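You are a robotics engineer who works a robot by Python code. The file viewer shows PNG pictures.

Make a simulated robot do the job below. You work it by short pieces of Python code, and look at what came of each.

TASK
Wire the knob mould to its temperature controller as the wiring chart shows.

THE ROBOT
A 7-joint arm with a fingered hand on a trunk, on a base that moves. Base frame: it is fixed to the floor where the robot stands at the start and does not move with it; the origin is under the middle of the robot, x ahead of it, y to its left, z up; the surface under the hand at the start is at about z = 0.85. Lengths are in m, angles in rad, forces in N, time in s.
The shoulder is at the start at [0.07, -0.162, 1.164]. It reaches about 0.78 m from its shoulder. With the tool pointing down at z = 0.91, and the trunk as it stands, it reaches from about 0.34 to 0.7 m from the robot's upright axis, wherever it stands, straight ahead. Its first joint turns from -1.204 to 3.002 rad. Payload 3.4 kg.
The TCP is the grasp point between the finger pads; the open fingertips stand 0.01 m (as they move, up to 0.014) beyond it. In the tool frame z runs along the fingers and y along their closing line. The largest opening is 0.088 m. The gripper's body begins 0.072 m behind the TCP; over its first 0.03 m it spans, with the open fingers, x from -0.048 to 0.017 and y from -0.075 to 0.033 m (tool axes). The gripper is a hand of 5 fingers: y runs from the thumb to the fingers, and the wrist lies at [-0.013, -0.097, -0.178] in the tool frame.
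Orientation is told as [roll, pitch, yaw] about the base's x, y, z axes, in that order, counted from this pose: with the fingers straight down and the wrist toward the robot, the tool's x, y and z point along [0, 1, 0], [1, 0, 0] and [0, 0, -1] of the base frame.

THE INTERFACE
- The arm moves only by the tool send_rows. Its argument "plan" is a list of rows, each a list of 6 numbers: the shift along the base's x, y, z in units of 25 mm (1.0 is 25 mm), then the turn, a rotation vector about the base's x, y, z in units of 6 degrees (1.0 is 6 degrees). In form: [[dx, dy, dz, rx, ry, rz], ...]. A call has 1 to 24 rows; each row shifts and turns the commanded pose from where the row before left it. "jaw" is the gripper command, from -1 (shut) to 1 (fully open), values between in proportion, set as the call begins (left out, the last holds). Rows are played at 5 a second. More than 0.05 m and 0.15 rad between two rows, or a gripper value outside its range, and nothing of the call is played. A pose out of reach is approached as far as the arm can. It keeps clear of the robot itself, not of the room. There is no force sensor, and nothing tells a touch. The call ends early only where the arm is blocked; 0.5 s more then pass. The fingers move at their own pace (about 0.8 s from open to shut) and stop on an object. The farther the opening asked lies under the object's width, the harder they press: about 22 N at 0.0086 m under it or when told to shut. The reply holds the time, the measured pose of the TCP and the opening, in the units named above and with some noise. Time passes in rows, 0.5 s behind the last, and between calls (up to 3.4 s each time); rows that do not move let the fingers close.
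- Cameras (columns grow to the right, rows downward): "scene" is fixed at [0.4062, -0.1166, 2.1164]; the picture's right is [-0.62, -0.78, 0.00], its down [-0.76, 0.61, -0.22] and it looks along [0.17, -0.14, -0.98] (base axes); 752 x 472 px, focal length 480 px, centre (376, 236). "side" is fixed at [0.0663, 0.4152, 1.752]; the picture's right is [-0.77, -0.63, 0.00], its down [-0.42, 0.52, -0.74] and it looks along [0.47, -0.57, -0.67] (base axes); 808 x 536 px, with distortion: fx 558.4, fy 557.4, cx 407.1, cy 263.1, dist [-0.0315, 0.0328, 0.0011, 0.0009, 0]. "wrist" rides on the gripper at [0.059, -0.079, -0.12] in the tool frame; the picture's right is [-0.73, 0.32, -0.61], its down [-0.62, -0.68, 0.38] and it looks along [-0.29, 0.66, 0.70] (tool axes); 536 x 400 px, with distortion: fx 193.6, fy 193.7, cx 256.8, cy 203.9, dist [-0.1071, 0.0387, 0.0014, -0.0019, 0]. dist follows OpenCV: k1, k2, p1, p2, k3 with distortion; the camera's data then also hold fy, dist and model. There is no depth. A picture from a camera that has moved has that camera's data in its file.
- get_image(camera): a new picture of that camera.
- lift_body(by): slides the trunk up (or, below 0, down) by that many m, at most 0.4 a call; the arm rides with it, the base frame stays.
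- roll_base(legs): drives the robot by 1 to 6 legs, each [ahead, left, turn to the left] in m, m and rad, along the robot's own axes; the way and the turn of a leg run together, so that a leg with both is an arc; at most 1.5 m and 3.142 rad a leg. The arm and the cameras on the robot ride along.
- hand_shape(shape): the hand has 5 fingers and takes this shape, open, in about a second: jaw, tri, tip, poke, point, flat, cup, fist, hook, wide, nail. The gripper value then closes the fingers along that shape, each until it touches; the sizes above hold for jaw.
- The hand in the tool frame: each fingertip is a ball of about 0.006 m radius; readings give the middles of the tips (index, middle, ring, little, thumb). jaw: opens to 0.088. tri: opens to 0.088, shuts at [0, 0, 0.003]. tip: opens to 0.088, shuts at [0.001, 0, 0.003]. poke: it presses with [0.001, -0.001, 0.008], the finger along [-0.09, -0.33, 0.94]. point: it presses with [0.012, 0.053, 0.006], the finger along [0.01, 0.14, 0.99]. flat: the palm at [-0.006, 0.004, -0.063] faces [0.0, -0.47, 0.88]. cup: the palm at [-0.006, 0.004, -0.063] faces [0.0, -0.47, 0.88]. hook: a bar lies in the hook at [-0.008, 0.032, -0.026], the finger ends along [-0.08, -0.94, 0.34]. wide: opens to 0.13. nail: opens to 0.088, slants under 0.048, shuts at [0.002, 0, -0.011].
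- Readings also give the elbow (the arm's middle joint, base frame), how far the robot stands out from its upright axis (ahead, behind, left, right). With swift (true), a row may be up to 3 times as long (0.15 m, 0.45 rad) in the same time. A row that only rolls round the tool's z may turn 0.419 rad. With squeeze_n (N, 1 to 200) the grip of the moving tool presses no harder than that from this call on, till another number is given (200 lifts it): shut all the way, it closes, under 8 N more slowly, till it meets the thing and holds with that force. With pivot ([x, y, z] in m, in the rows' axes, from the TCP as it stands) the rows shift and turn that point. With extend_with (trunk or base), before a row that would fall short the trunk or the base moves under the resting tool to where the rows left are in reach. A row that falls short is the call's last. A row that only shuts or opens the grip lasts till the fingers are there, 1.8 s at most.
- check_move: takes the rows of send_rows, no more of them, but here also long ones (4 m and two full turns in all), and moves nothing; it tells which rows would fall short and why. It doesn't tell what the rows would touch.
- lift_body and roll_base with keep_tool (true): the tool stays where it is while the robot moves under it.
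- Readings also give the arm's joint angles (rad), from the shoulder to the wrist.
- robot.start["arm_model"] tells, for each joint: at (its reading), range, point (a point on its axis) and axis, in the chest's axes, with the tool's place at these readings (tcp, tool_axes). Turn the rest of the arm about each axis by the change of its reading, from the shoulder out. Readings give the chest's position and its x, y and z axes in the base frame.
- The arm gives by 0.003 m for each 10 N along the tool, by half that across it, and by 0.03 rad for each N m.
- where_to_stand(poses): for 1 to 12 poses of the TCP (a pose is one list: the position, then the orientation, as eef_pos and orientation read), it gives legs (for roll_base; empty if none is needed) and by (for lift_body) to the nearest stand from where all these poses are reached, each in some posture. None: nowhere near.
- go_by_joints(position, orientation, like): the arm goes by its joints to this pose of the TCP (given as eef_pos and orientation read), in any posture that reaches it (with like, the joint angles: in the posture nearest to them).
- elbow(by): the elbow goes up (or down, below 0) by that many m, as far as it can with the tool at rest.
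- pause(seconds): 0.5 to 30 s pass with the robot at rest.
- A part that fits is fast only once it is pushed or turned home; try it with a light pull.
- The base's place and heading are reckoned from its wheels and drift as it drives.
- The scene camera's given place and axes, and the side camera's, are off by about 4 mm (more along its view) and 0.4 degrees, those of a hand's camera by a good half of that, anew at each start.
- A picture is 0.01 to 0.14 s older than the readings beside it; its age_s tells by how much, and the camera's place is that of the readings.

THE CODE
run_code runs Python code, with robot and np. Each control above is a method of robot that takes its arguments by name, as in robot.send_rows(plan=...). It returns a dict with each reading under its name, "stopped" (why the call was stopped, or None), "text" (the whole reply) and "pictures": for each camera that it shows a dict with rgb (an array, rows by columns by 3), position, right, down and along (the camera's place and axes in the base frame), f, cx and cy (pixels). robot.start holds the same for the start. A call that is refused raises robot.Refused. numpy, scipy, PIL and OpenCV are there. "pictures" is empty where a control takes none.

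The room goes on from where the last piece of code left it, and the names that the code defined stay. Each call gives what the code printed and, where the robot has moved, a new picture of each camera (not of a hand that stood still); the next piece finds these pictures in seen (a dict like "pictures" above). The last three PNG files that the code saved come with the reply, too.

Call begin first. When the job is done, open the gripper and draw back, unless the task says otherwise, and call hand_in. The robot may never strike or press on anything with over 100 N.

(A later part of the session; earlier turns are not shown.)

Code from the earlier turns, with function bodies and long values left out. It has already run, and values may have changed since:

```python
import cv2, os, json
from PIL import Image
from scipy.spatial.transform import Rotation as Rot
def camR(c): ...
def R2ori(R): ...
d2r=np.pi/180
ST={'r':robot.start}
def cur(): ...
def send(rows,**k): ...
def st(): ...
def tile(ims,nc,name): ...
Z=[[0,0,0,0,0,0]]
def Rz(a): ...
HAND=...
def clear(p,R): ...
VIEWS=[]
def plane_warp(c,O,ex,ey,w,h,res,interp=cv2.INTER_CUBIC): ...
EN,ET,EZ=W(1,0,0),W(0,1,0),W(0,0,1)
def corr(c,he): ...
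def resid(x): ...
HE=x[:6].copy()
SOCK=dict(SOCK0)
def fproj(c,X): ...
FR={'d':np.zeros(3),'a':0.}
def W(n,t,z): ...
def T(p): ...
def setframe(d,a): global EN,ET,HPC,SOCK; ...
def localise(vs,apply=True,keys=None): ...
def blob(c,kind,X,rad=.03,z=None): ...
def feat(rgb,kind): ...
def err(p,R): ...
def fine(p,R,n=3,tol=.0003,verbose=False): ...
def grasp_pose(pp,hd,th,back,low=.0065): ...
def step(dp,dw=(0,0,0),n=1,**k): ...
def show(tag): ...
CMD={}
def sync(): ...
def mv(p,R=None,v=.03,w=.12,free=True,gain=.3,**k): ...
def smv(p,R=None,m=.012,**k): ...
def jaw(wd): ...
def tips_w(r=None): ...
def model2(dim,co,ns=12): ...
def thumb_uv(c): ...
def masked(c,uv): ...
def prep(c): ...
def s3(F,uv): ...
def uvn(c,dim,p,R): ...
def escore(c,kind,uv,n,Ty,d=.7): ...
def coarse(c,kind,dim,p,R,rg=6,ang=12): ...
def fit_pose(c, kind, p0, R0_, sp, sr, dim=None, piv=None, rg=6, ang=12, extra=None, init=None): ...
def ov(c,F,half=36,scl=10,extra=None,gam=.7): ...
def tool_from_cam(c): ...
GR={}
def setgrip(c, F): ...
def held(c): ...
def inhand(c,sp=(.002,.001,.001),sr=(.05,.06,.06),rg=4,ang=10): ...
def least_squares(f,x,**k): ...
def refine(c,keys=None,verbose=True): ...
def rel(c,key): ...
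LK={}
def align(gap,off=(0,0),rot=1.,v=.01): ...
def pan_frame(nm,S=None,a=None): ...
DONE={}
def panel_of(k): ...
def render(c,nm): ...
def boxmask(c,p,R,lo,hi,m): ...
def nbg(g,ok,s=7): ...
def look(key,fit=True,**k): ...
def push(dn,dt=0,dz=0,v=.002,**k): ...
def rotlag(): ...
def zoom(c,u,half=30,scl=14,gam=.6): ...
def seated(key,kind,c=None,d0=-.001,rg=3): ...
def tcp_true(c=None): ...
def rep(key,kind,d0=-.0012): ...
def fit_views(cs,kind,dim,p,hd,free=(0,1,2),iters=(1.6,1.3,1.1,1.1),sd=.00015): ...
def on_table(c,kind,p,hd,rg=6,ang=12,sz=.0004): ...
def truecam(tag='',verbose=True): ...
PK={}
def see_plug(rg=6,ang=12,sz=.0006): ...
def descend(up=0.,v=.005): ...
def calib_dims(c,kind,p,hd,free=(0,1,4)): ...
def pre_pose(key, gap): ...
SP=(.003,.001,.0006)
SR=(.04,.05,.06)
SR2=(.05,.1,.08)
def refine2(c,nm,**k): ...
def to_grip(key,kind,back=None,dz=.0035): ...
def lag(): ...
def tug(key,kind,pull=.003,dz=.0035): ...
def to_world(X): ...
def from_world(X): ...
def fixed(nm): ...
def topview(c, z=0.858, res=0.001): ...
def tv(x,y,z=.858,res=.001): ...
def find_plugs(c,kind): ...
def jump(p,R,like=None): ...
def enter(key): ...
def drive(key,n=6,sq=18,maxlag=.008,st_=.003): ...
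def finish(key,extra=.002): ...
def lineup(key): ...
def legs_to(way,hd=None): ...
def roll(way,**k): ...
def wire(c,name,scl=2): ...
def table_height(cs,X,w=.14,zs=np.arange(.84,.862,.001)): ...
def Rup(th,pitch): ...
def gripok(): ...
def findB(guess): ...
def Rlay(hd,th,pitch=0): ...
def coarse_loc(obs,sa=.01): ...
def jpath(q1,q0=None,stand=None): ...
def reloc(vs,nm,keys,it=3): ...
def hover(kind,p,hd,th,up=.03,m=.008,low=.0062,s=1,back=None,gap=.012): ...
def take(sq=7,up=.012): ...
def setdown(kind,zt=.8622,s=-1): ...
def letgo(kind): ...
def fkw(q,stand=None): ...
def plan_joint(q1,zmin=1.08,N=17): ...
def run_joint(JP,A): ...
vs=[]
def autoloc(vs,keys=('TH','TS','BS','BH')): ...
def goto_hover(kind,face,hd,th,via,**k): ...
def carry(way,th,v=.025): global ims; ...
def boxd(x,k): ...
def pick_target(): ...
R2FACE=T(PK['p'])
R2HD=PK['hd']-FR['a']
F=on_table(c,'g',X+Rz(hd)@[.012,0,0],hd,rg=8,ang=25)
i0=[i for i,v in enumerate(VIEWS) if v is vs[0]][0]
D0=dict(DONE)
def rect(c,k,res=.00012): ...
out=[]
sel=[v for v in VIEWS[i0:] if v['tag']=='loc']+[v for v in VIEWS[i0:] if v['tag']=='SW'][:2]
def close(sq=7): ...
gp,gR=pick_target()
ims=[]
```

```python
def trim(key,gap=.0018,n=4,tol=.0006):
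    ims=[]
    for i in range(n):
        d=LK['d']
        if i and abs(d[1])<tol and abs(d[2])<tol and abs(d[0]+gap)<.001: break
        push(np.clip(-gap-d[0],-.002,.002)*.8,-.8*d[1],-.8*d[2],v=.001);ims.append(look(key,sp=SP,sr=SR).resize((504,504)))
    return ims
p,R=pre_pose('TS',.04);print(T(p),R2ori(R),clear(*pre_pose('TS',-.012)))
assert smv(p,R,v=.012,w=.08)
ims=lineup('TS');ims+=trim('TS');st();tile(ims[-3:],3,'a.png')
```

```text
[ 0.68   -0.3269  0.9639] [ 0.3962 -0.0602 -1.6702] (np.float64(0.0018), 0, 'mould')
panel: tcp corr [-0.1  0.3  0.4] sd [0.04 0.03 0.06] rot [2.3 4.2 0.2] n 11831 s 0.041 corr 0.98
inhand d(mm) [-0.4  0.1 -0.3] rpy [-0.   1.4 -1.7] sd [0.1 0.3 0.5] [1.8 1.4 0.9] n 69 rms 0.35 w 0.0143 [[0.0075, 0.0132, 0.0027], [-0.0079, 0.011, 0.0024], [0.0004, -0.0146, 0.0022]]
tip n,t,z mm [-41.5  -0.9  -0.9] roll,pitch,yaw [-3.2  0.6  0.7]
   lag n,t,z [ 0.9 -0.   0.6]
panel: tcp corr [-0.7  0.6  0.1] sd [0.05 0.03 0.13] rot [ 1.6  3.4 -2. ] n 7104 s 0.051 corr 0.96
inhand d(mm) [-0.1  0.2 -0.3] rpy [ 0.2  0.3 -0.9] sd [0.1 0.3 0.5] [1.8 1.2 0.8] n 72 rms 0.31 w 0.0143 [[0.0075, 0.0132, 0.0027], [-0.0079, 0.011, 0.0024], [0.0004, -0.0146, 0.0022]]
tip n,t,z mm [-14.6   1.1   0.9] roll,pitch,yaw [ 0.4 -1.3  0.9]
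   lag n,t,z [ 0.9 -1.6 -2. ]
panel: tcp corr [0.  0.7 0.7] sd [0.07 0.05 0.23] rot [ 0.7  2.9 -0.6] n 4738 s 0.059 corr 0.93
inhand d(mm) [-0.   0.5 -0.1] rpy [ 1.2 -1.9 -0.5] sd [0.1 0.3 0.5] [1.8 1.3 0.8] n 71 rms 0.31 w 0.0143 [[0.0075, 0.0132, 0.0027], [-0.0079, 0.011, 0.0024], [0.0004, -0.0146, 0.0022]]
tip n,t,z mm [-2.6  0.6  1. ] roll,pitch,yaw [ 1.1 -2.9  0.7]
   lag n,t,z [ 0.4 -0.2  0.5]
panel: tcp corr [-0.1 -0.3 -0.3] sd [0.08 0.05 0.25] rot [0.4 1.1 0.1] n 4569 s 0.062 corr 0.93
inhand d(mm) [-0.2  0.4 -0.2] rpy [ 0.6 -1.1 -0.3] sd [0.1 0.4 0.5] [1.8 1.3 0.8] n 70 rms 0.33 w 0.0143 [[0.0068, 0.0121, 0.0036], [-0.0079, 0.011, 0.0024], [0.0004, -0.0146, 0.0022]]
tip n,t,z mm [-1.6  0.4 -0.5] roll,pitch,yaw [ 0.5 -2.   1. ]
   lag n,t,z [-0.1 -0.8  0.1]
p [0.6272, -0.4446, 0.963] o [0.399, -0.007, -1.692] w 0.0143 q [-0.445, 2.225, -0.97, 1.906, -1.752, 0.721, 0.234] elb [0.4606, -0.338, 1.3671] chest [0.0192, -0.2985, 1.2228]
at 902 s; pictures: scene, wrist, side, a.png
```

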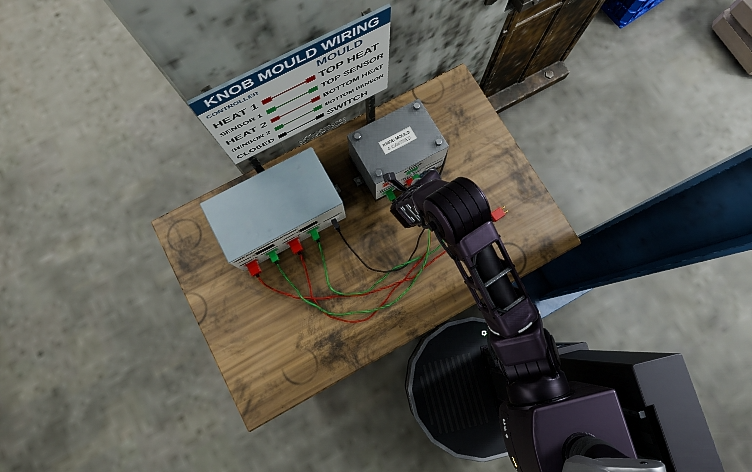

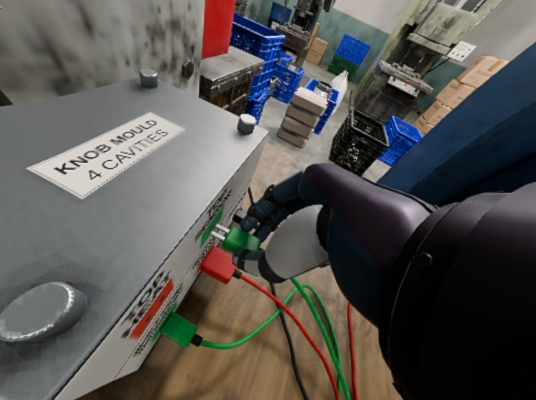

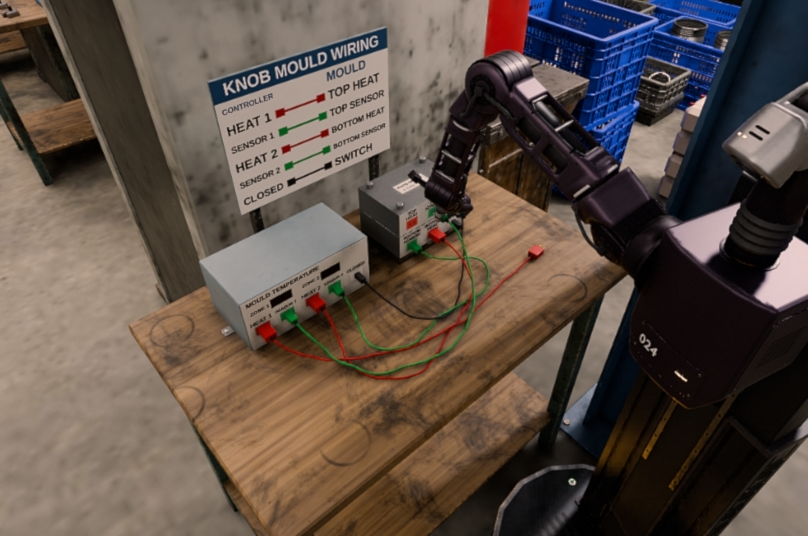

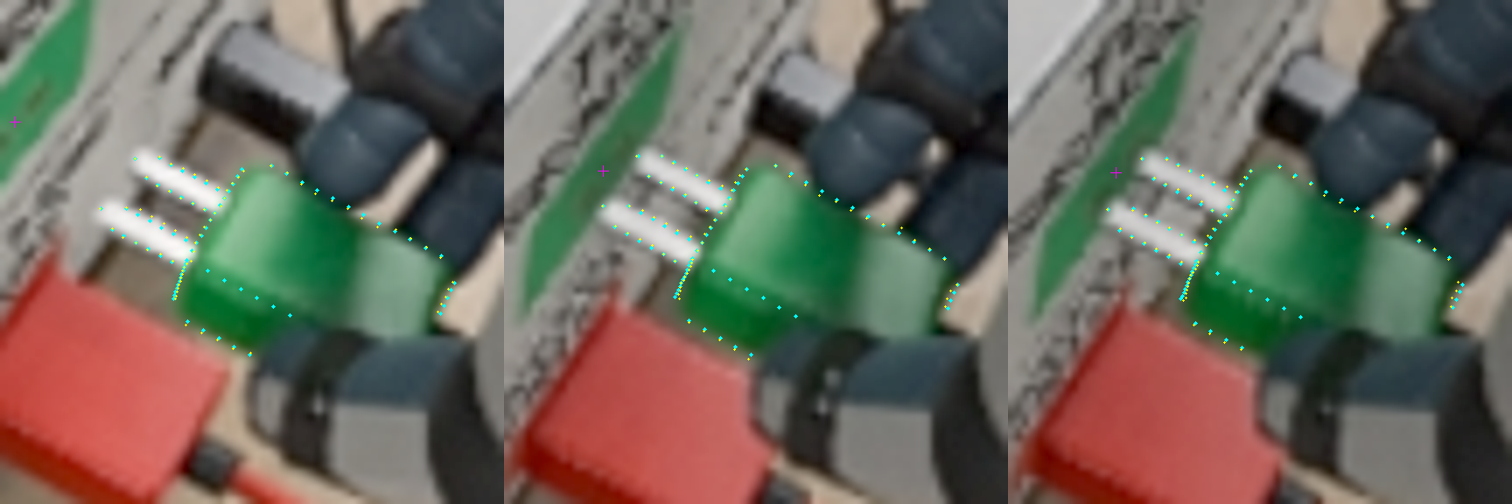

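```python
def enter2(key,n=3,st_=.0017):
    ims=[];s0=LK['F']['d'][0]
    for i in range(n):
        d=LK['d'];g=.6 if d[0]<0 else 0
        push(st_,-g*d[1],-g*d[2],v=.001);ims.append(look(key,sp=SP,sr=SR2).resize((504,504)))
        if LK['d'][0]>2.2e-3: print('entered');break
        if LK['F']['d'][0]-s0<-.0011 and LK['d'][0]<.0012: print('stalled');break
    return ims
ims=enter2('TS',4);tile(ims,2,'a.png')
```

```text
panel: tcp corr [-1.2  1.2  0.4] sd [0.09 0.06 0.29] rot [ 0.5  2.2 -0.3] n 4321 s 0.066 corr 0.92
inhand d(mm) [-0.5  0.5 -0.2] rpy [ 1.5  0.2 -0.4] sd [0.1 0.3 0.5] [1.9 1.4 0.9] n 78 rms 0.35 w 0.0142 [[0.0068, 0.0121, 0.0036], [-0.0079, 0.011, 0.0024], [0.0004, -0.0146, 0.0022]]
tip n,t,z mm [-0.1 -0.1 -1. ] roll,pitch,yaw [ 1.5 -0.7  0.9]
   lag n,t,z [ 0.9 -2.  -0.2]
panel: tcp corr [-0.2  1.9 -1.2] sd [0.1  0.06 0.34] rot [ 1.2  1.6 -0.3] n 3936 s 0.065 corr 0.92
inhand d(mm) [-0.8  0.4 -0.2] rpy [ 1.5 -0.4 -0.5] sd [0.1 0.3 0.5] [1.9 1.5 1. ] n 78 rms 0.38 w 0.0141 [[0.0068, 0.0121, 0.0036], [-0.0079, 0.011, 0.0024], [-0.0013, -0.0144, 0.0028]]
tip n,t,z mm [ 1.  -0.4  0.1] roll,pitch,yaw [ 1.4 -1.4  0.9]
   lag n,t,z [ 0.1 -0.5 -0.2]
panel: tcp corr [ 0.5 -0.3  0.7] sd [0.11 0.06 0.38] rot [0.1 1.9 0.6] n 3654 s 0.069 corr 0.92
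inhand d(mm) [-1.   0.4 -0.2] rpy [ 1.6 -1.9  0.7] sd [0.1 0.3 0.5] [1.9 1.4 0.9] n 74 rms 0.33 w 0.0141 [[0.0068, 0.0121, 0.0036], [-0.0079, 0.011, 0.0024], [-0.0013, -0.0144, 0.0028]]
tip n,t,z mm [1.8 0.6 1.3] roll,pitch,yaw [ 1.6 -2.9  2. ]
   lag n,t,z [ 1.3  0.8 -1.6]
panel: tcp corr [-0.  -0.  -0.6] sd [0.11 0.07 0.41] rot [0.  1.1 0.4] n 3488 s 0.071 corr 0.91
inhand d(mm) [-0.5  0.5 -0.2] rpy [ 1.7 -3.3 -0.4] sd [0.2 0.4 0.5] [1.9 1.6 1.1] n 76 rms 0.37 w 0.0142 [[0.0068, 0.0121, 0.0036], [-0.0079, 0.011, 0.0024], [0.0003, -0.0143, 0.0026]]
tip n,t,z mm [3.2 0.3 1.4] roll,pitch,yaw [ 1.7 -4.2  0.9]
   lag n,t,z [ 1.5 -1.5  0.2]
entered
at 907 s; pictures: scene, wrist, side, a.png
```

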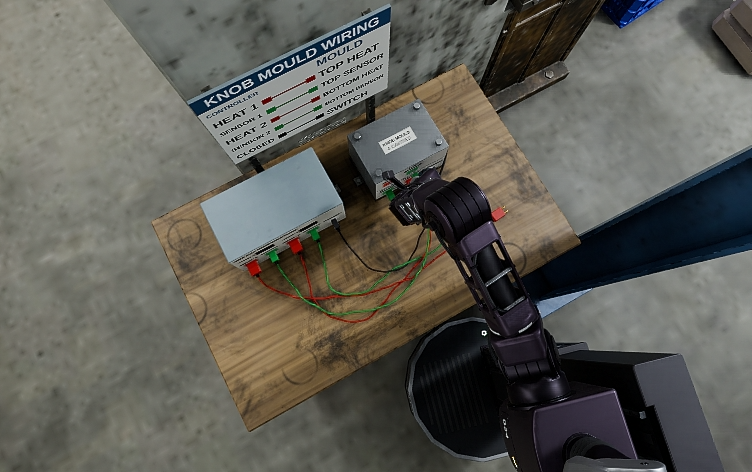

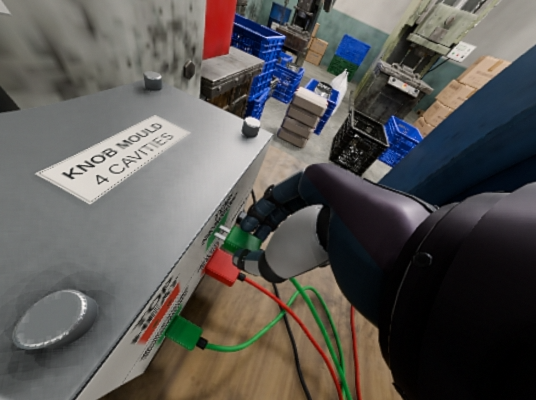

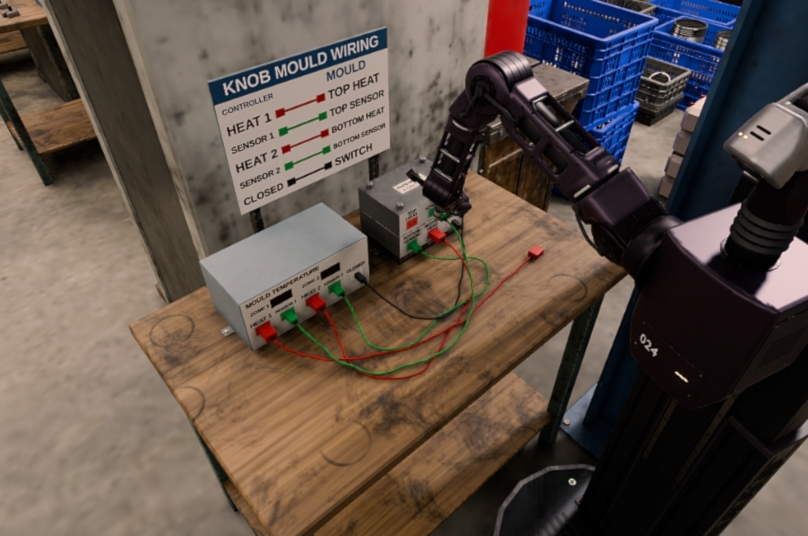

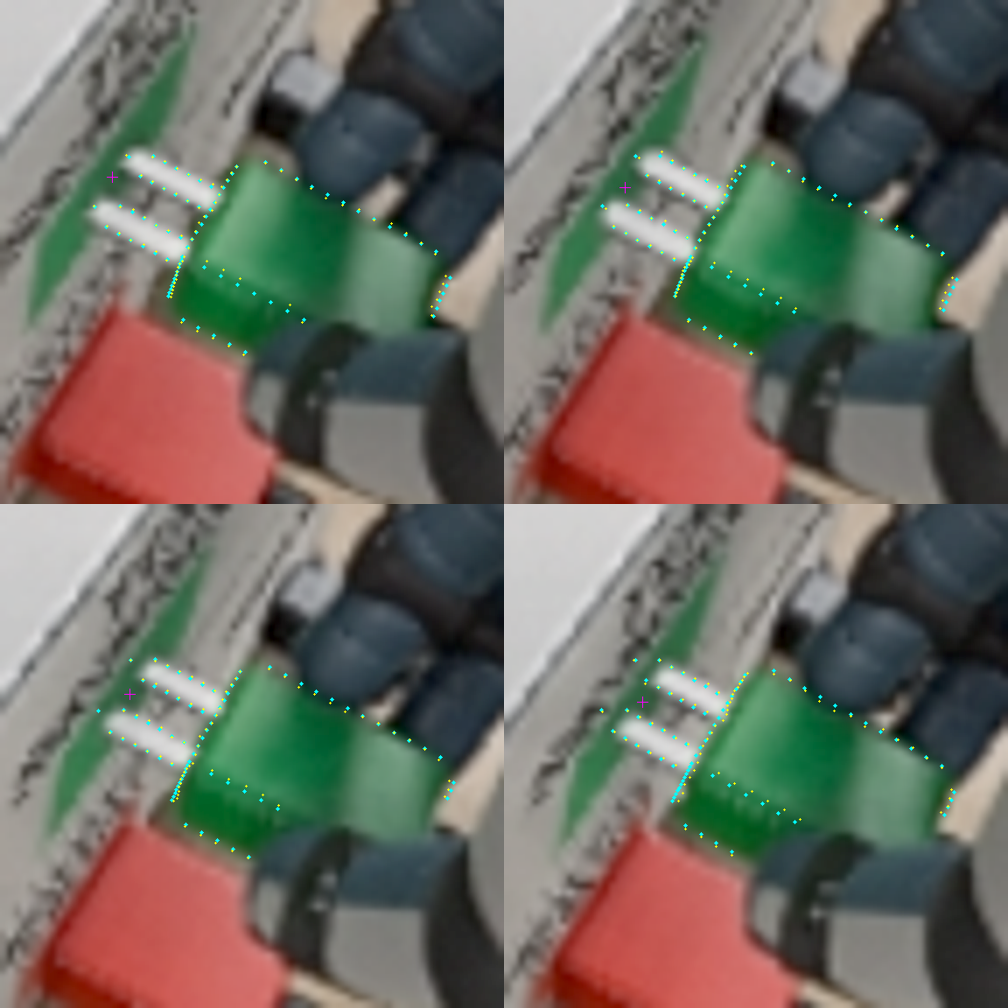

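```python
ims=drive('TS',5);st();tile(ims,3,'a.png');print(np.round(Rz(HPC).T@(cur()[0]-SOCK['TS'])*1000,1))
```

```text
panel: tcp corr [ 0.3 -0.2  0.8] sd [0.12 0.07 0.49] rot [ 0.4  1.3 -0.1] n 2922 s 0.073 corr 0.91
inhand d(mm) [-1.9  0.5 -0.2] rpy [ 2.8 -2.1  0.1] sd [0.1 0.4 0.5] [1.8 1.5 1. ] n 74 rms 0.33 w 0.013 [[0.0062, 0.0127, 0.0028], [-0.0079, 0.011, 0.0024], [-0.0005, -0.0136, 0.0013]]
tip n,t,z mm [4.1 0.5 2.2] roll,pitch,yaw [ 2.6 -2.8  1.3]
   lag n,t,z [ 2.7 -1.6 -0.4]
panel: tcp corr [-0.5  0.5 -0.8] sd [0.12 0.08 0.52] rot [ 0.3  0.8 -0.1] n 2575 s 0.074 corr 0.9
inhand d(mm) [-2.3  0.5 -0.2] rpy [ 1.2  0.6 -1.6] sd [0.2 0.4 0.5] [2.1 1.9 1.3] n 70 rms 0.41 w 0.013 [[0.0062, 0.0127, 0.0028], [-0.0079, 0.011, 0.0024], [-0.0008, -0.0144, 0.0023]]
tip n,t,z mm [ 5.7 -0.1  1.4] roll,pitch,yaw [ 1.  -0.1 -0.4]
   lag n,t,z [ 3.  -0.5 -0.4]
panel: tcp corr [-1.4 -0.1  0.3] sd [0.13 0.09 0.61] rot [ 0.   1.9 -0.1] n 2210 s 0.08 corr 0.87
inhand d(mm) [-3.4  0.5 -0.2] rpy [ 1.1  2.5 -0.1] sd [0.1 0.4 0.5] [2.1 1.9 1.3] n 66 rms 0.4 w 0.0131 [[0.0055, 0.0111, 0.0029], [-0.0079, 0.011, 0.0024], [-0.0022, -0.014, 0.0017]]
tip n,t,z mm [ 6.8 -0.5 -0.5] roll,pitch,yaw [0.9 2.  0.8]
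   lag n,t,z [ 4.2 -0.5  0.1]
panel: tcp corr [-0.7  0.3 -0.2] sd [0.13 0.1  0.71] rot [ 0.1  0.9 -0. ] n 1709 s 0.074 corr 0.87
inhand d(mm) [-4.2  0.2 -0.2] rpy [1.1 2.9 1.3] sd [0.2 0.4 0.5] [2.2 2.5 1.6] n 58 rms 0.44 w 0.0131 [[0.0067, 0.0109, 0.0028], [-0.0096, 0.0119, 0.0029], [-0.0033, -0.0132, 0.0022]]
tip n,t,z mm [ 8.4 -0.5  1. ] roll,pitch,yaw [0.8 2.5 2.4]
   lag n,t,z [ 4.6  1.1 -1.9]
panel: tcp corr [-1.5  0.5  0.2] sd [0.13 0.11 0.76] rot [ 0.1  1.8 -0.1] n 1383 s 0.07 corr 0.85
inhand d(mm) [-3.   0.6 -0.1] rpy [-0.5  3.8  0.5] sd [0.3 0.4 0.5] [2.5 3.8 1.9] n 43 rms 0.33 w 0.0138 [[0.0059, 0.0102, 0.0033], [-0.009, 0.0111, 0.0022], [-0.001, -0.0131, 0.0016]]
tip n,t,z mm [12.2  0.6 -0.7] roll,pitch,yaw [-0.8  3.3  1.4]
   lag n,t,z [ 4.7  0.  -1.5]
p [0.644, -0.4473, 0.966] o [0.391, -0.008, -1.693] w 0.0138 q [-0.443, 2.197, -0.958, 1.808, -1.662, 0.73, 0.103] elb [0.4636, -0.3455, 1.3656] chest [0.0148, -0.2985, 1.2228]
[-14.9  -2.2   6.8]
at 913 s; pictures: scene, wrist, side, a.png
```

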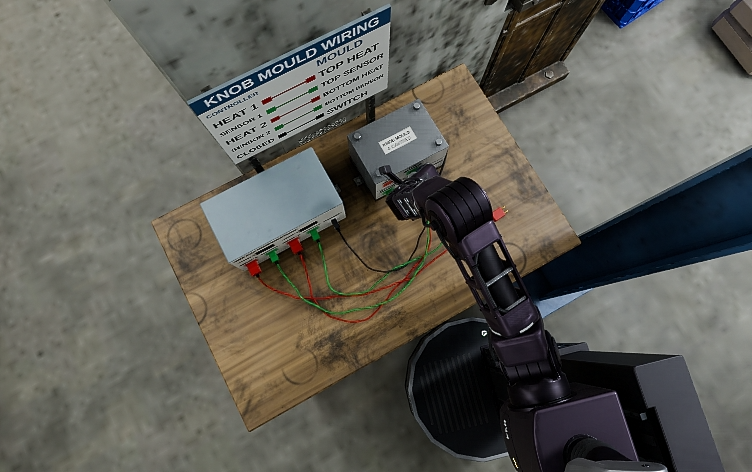

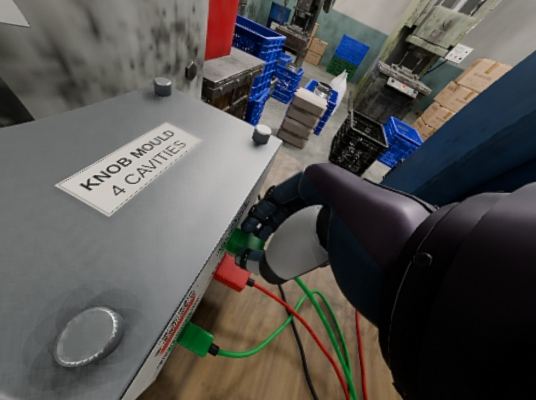

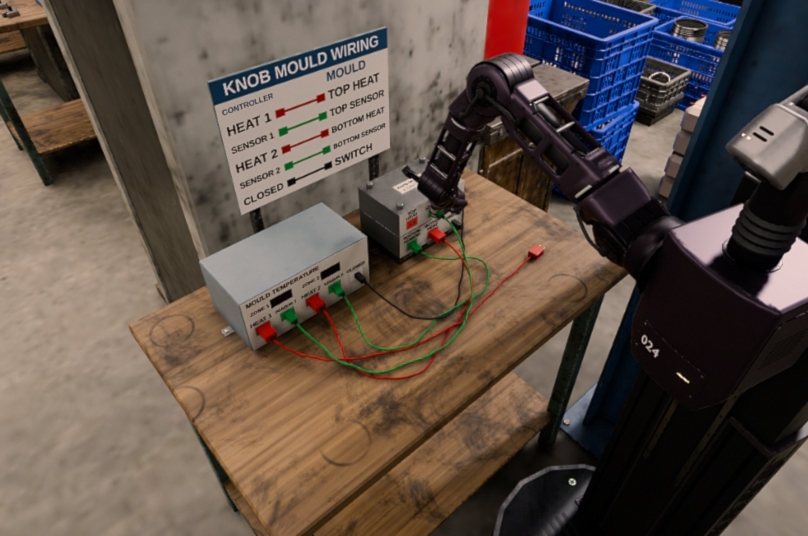

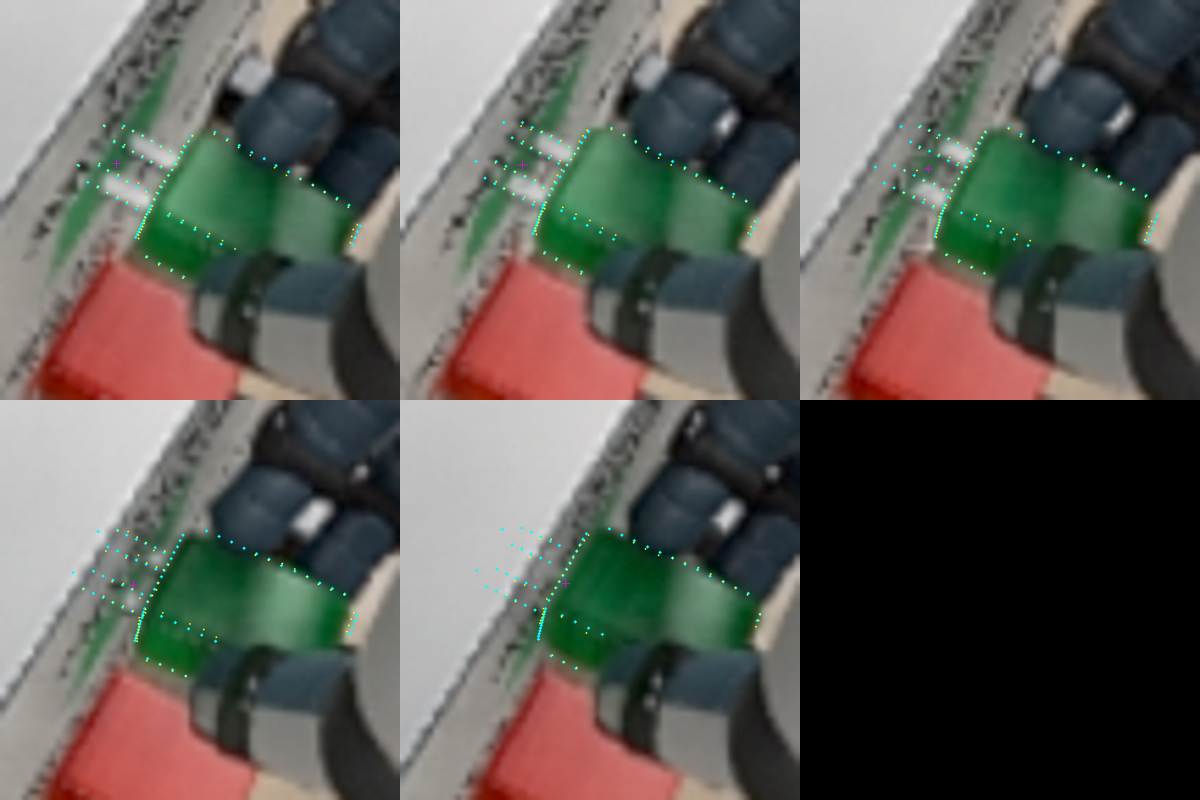

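```python
ims=[finish('TS',extra=.0015)];push(-.010,0,.004,v=.006);ims.append(rep('TS','g',-.0005));tile(ims,2,'a.png')
```

```text
pressed lag [ 6.6 -0.4  0.3]
pull lag [-0.6  0.2 -0.6] [ 0.  -0.6 -0.7]
panel: tcp corr [ 0.2  0.4 -0.2] sd [0.1  0.08 0.38] rot [ 0.6  1.5 -1.2] n 4265 s 0.092 corr 0.86
TS face n,t,z [0.2 0.  0.6] rpy [ 5.5  3.3 -4.6] n 70 rms 0.26
   lag [-1.7 -0.6 -1. ] tcp [-26.8  -1.2   6.1] w 0.0269
panel: tcp corr [-1.8  1.4  0.8] sd [0.08 0.06 0.25] rot [ 1.5  2.7 -2. ] n 5697 s 0.073 corr 0.87
TS face n,t,z [ 0.6 -0.   0.5] rpy [ 5.5 -0.3 -2.9] n 73 rms 0.3
   lag [-0.4 -1.3  1.4] tcp [-40.3   0.5   8.7] w 0.0269
at 920 s; pictures: scene, wrist, side, a.png
```

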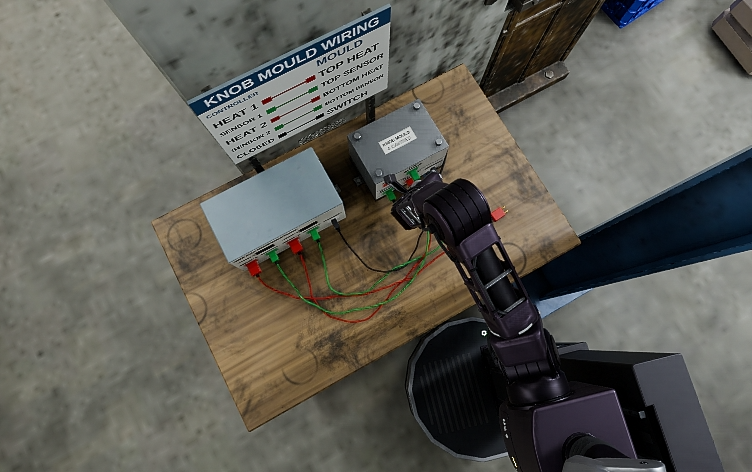

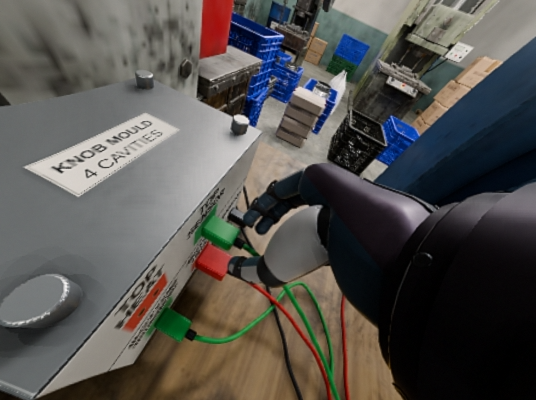

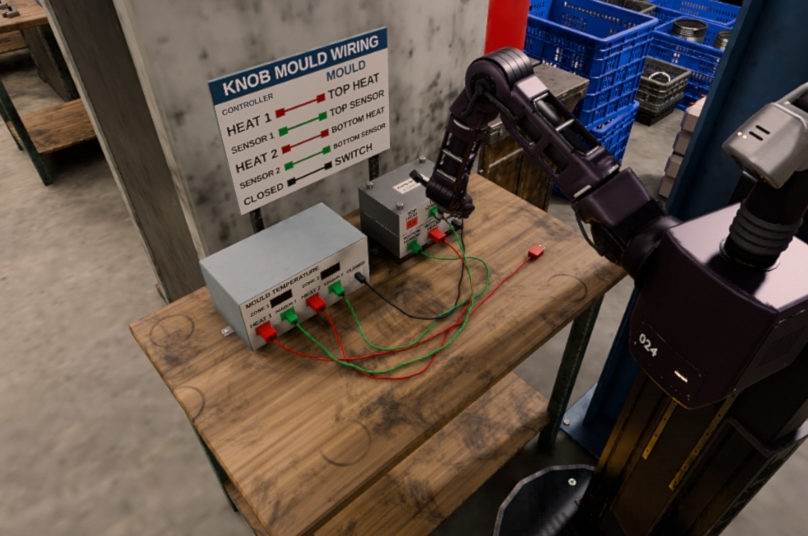

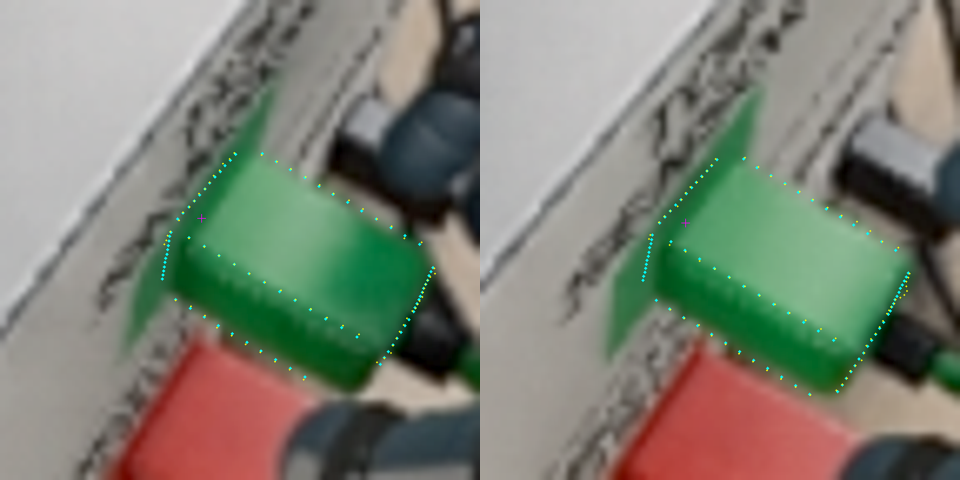

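```python
DONE['TS']='g';push(0,0,.04,v=.012);push(-.05,-.02,.005,v=.02);sync()
a=FR['a'];hd=R2HD+a
print(goto_hover('r',W(*R2FACE),hd,25*d2r,[(W(.60,-.44,1.0),-45*d2r),(W(.56,-.485,.94),hd)],up=.033,low=.0068));st()
ims=[see_plug(rg=9,ang=15,sz=.0004)];descend(.008);ims.append(see_plug(sz=.0003));tile(ims,2,'a.png');Image.fromarray(topview(fixed('side')).astype(np.uint8)).save('top2.png')
gp,gR=pick_target();print(round(boxd(T(gp+gR@np.array(HAND[10][0])),'mould'),3))
```

```text
True
p [0.4406, -0.5717, 0.8976] o [0.436, 0.003, 3.036] w 0.0355 q [-0.037, 1.904, -1.609, 1.632, -0.642, 0.908, 0.339] elb [0.467, -0.4348, 1.2964] chest [0.0188, -0.2991, 1.2238]
cam by reading plug [ 0.5627 -0.5064  0.86  ] hd -94.2 rel [ 21.8   1.3 -37.3] dh 1.8 dz -0.2 n 69 rms 0.2
cam by reading plug [ 0.5633 -0.5066  0.8601] hd -95.1 rel [ 20.    0.2 -11.5] dh -1.1 dz -0.1 n 65 rms 0.24
0.103
at 929 s; pictures: scene, wrist, side, a.png, top2.png
```

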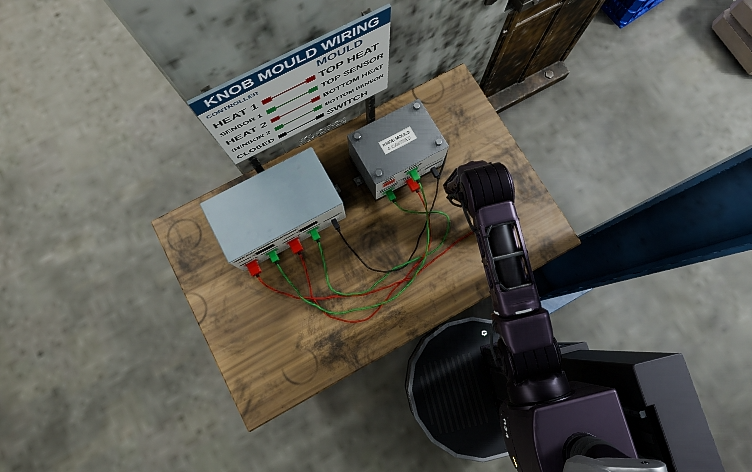

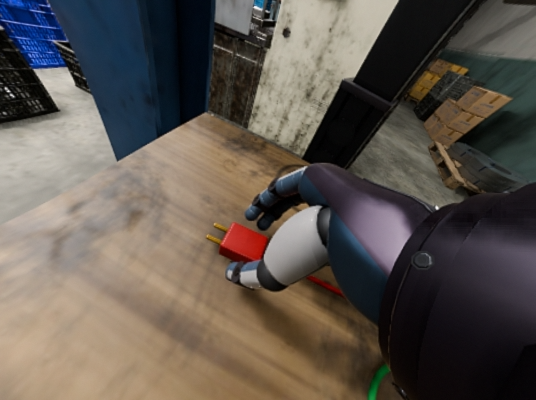

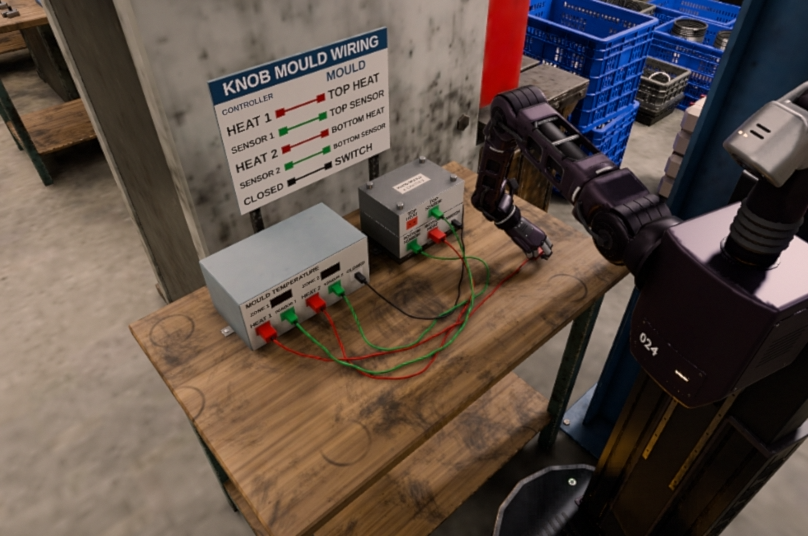

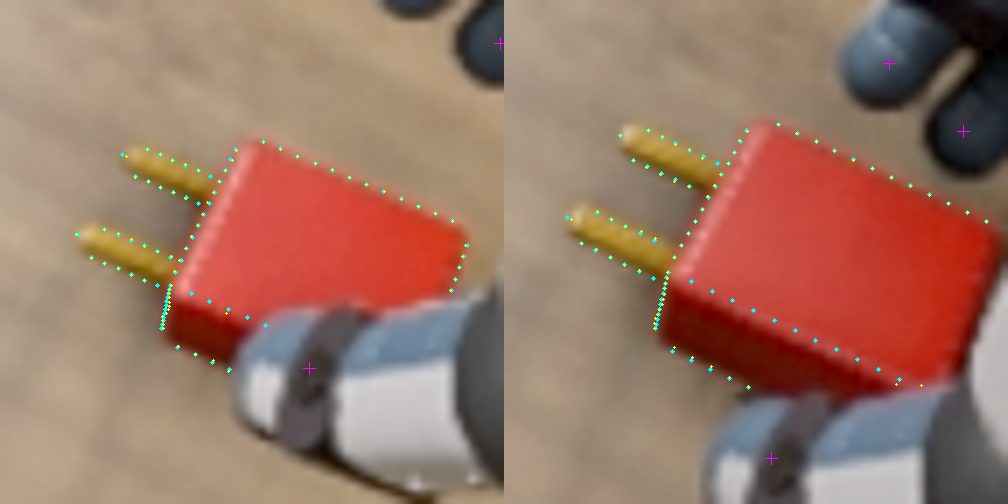

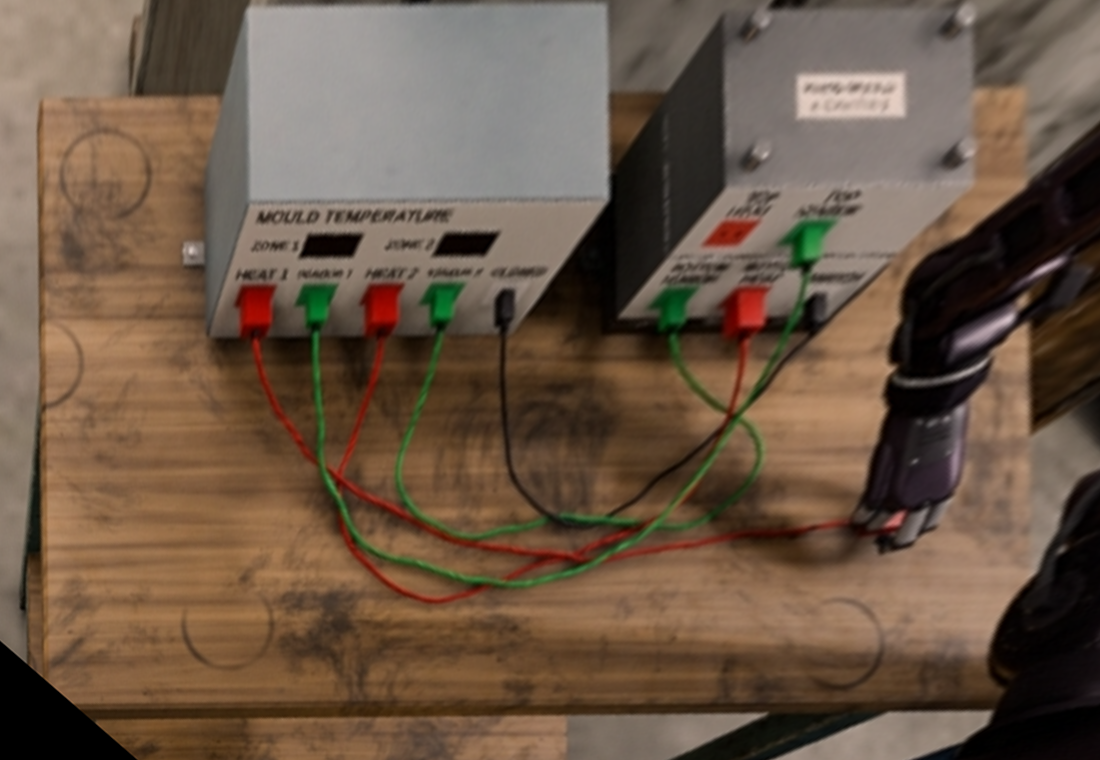

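```python
ims=take(sq=8);tile(ims,3,'b.png');ims=[]
mv(CMD['p']+[0,0,.04],v=.012,free=False)
print(carry([((.55,-.43,.96),-62),((.565,-.345,.99),-32),((.615,-.27,.99),-12)],25,v=.02))
tile(ims,3,'a.png');Image.fromarray(topview(fixed('side')).astype(np.uint8)).save('top2.png')
```

```text
cam by reading plug [ 0.5623 -0.5072  0.86  ] hd -94.6 rel [22.3  1.4 -3.9] dh 0.3 dz -0.2 n 73 rms 0.19
cam by reading plug [ 0.5597 -0.5066  0.8602] hd -95.6 rel [21.4 -0.7 -3.8] dh -0.8 dz -0.0 n 62 rms 0.18
cam by reading plug [ 0.5597 -0.5067  0.8602] hd -95.7 rel [21.5 -0.8 -3.8] dh -0.8 dz -0.0 n 63 rms 0.23
cam by reading plug [ 0.5597 -0.5066  0.8602] hd -95.7 rel [21.4 -0.6 -3.8] dh -0.8 dz -0.0 n 63 rms 0.21
w 0.0229 [[0.0066, 0.0176, 0.0027], [-0.0079, 0.0179, 0.0028], [0.0007, -0.0164, 0.0022]] spread [0.1 0.  0.1]
inhand d(mm) [-0.1  0.1 -0.2] rpy [ 0.2 -0.1  2. ] sd [0.1 0.2 0.4] [1.4 0.8 0.5] n 74 rms 0.18 w 0.0223 [[0.0066, 0.0176, 0.0027], [-0.0079, 0.0179, 0.0028], [-0.0012, -0.0164, 0.002]]
inhand d(mm) [ 0.3  0.2 -0.1] rpy [0.6 0.3 0.3] sd [0.1 0.3 0.5] [1.8 0.9 0.6] n 59 rms 0.25 w 0.0207 [[0.0066, 0.0176, 0.0027], [-0.0079, 0.0179, 0.0028], [-0.0003, -0.0171, 0.0031]]
[ 0.5492 -0.4293  0.9605] [-0.29, 2.208, -1.265, 2.15, -1.223, 0.737, 0.602]
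inhand d(mm) [0.1 0.2 0.1] rpy [ 1.7 -0.9  2.2] sd [0.1 0.3 0.5] [1.1 0.8 0.6] n 68 rms 0.2 w 0.022 [[0.0066, 0.0176, 0.0027], [-0.0079, 0.0179, 0.0028], [0.0, -0.0155, 0.0028]]
[ 0.5648 -0.3456  0.9889] [-0.375, 2.372, -0.96, 2.379, -1.607, 0.834, 0.757]
inhand d(mm) [0.1 0.4 0.1] rpy [ 2.2 -1.3  1.6] sd [0.1 0.3 0.4] [1.1 1.  0.6] n 78 rms 0.35 w 0.022 [[0.0066, 0.0176, 0.0027], [-0.0079, 0.0179, 0.0028], [0.0, -0.0155, 0.0028]]
[ 0.615  -0.27    0.9889] [-0.403, 2.344, -0.731, 2.278, -1.705, 0.986, 0.595]
True
at 943 s; pictures: scene, wrist, side, b.png, a.png, top2.png
```

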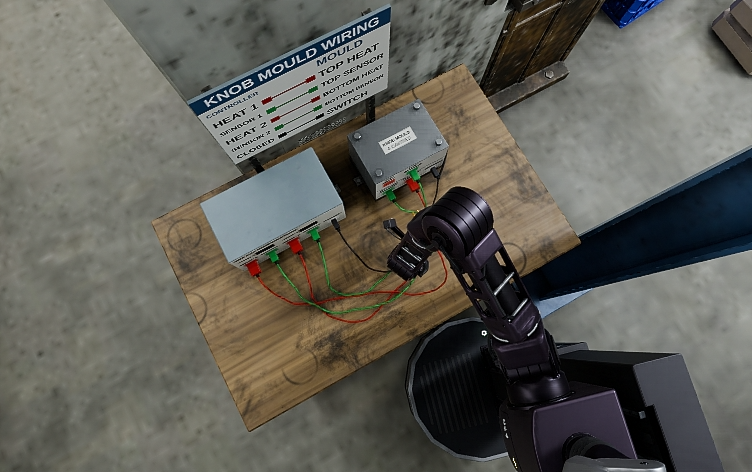

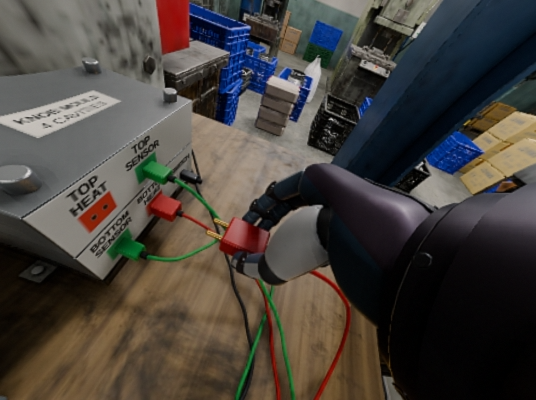

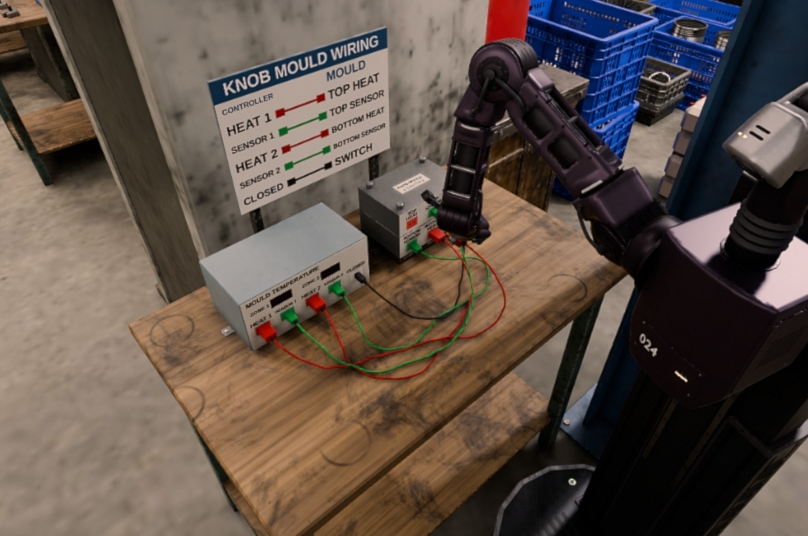

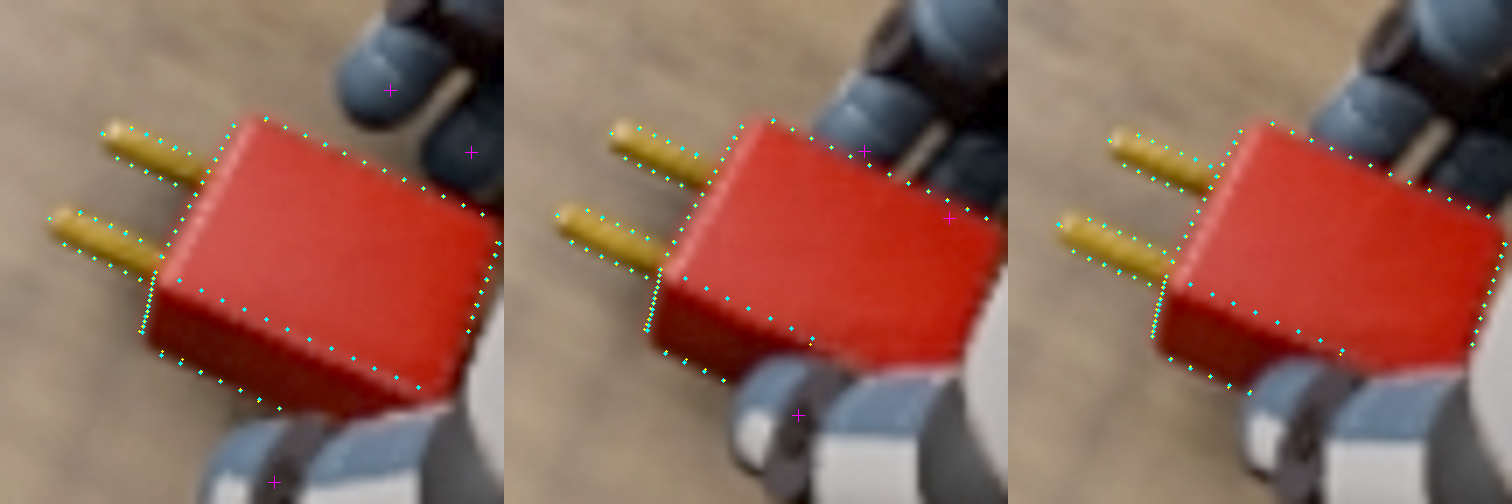

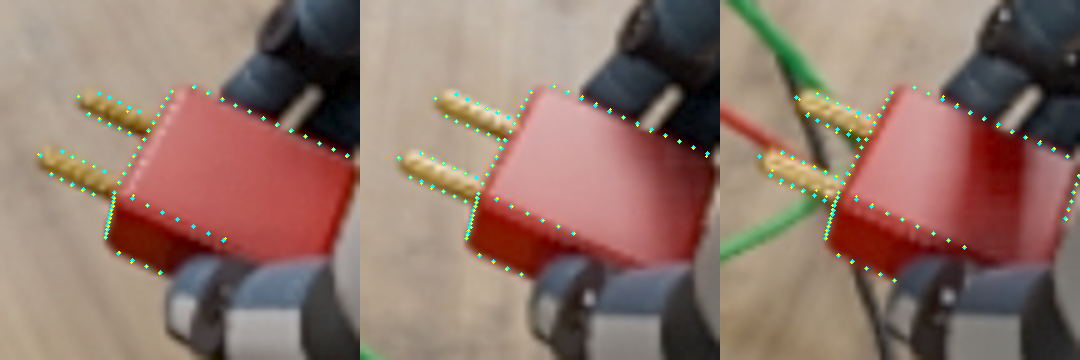

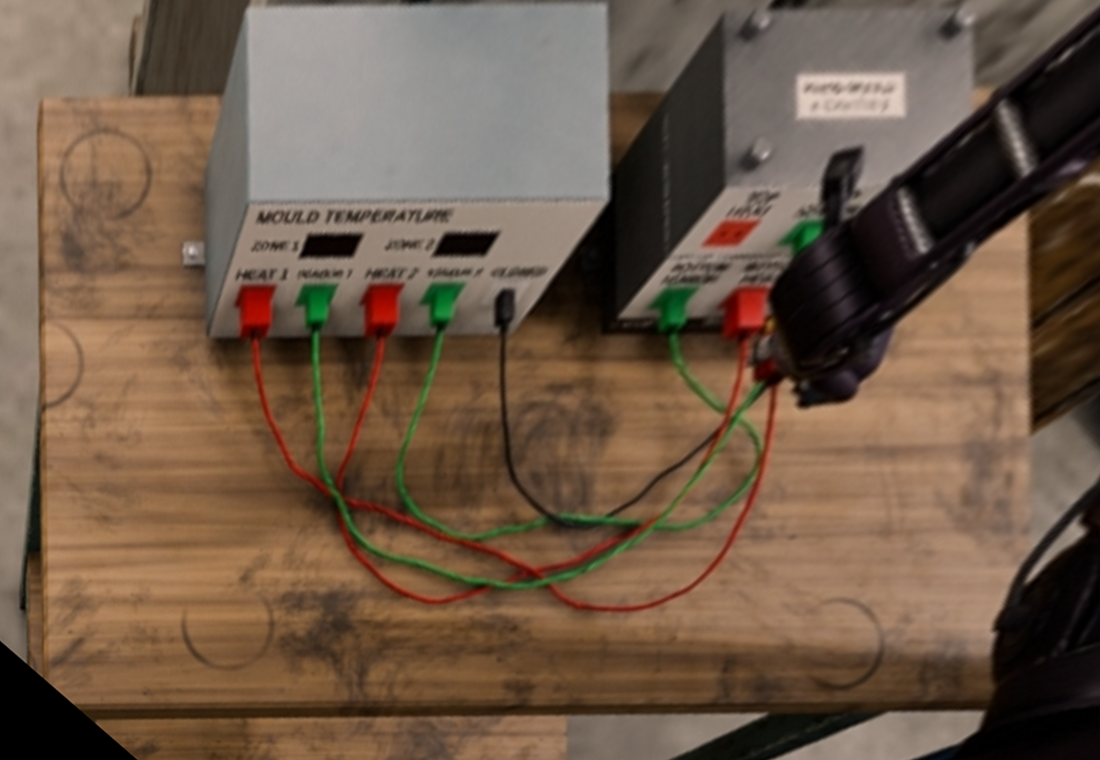

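```python
p,R=pre_pose('TH',.04);print(T(p),R2ori(R),clear(*pre_pose('TH',-.0146)))
assert smv(p,R,v=.012,w=.08)
ims=lineup('TH');ims+=trim('TH');st();tile(ims[-3:],3,'a.png')
```

```text
[ 0.674  -0.2548  0.9626] [ 0.4152 -0.0384 -1.7582] (np.float64(0.0069), 0, 'mould')
panel: tcp corr [-0.3  2.8  0.4] sd [0.12 0.16 0.2 ] rot [ 2.3  1.8 -1.2] n 4814 s 0.048 corr 0.96
inhand d(mm) [0.  0.2 0.1] rpy [ 1.6 -0.4  0.6] sd [0.1 0.3 0.5] [1.2 0.8 0.6] n 70 rms 0.42 w 0.022 [[0.0066, 0.0176, 0.0027], [-0.0079, 0.0179, 0.0028], [0.0, -0.0155, 0.0028]]
tip n,t,z mm [-41.6  -0.2  -0.5] roll,pitch,yaw [-0.6  0.4 -0.7]
   lag n,t,z [-0.6  0.4 -0.5]
panel: tcp corr [-1.2  0.3  0.2] sd [0.15 0.28 0.39] rot [ 0.6  1.1 -1.3] n 3106 s 0.058 corr 0.95
inhand d(mm) [ 0.   0.4 -0. ] rpy [ 1.4 -1.7  1. ] sd [0.2 0.3 0.5] [1.1 0.9 0.7] n 70 rms 0.35 w 0.0226 [[0.0067, 0.0169, 0.0028], [-0.0079, 0.0179, 0.0028], [-0.0005, -0.0174, 0.0026]]
tip n,t,z mm [-15.1   0.9   0.6] roll,pitch,yaw [-0.2 -1.2  0.1]
   lag n,t,z [ 0.9 -0.7 -0.4]
panel: tcp corr [-0.7  0.4 -0.2] sd [0.17 0.42 0.58] rot [ 0.1  0.1 -1.1] n 1563 s 0.066 corr 0.92
inhand d(mm) [-0.   0.5  0. ] rpy [ 1.9 -1.4  1. ] sd [0.2 0.3 0.5] [1.1 0.9 0.7] n 69 rms 0.37 w 0.0226 [[0.0067, 0.0169, 0.0028], [-0.0079, 0.0179, 0.0028], [-0.0005, -0.0174, 0.0026]]
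tip n,t,z mm [-2.6 -0.2 -1.4] roll,pitch,yaw [0.4 0.2 0.2]
   lag n,t,z [ 0.7 -1.   0.5]
panel: tcp corr [-0.5  0.4 -0.3] sd [0.18 0.44 0.6 ] rot [ 0.1  0.  -1.1] n 1341 s 0.064 corr 0.91
inhand d(mm) [-0.   0.5 -0. ] rpy [ 1.9 -1.6  1.1] sd [0.2 0.4 0.5] [1.1 0.9 0.7] n 68 rms 0.42 w 0.0226 [[0.0067, 0.0169, 0.0028], [-0.0079, 0.0179, 0.0028], [-0.0005, -0.0174, 0.0026]]
tip n,t,z mm [-1.5 -0.5 -0.2] roll,pitch,yaw [0.5 0.  0.3]
   lag n,t,z [0.1 0.2 0.2]
p [0.6351, -0.3747, 0.964] o [0.407, -0.025, -1.747] w 0.0226 q [-0.518, 2.196, -0.654, 1.833, -1.59, 0.991, 0.19] elb [0.4687, -0.3261, 1.356] chest [0.019, -0.2977, 1.221]
at 949 s; pictures: scene, wrist, side, a.png
```

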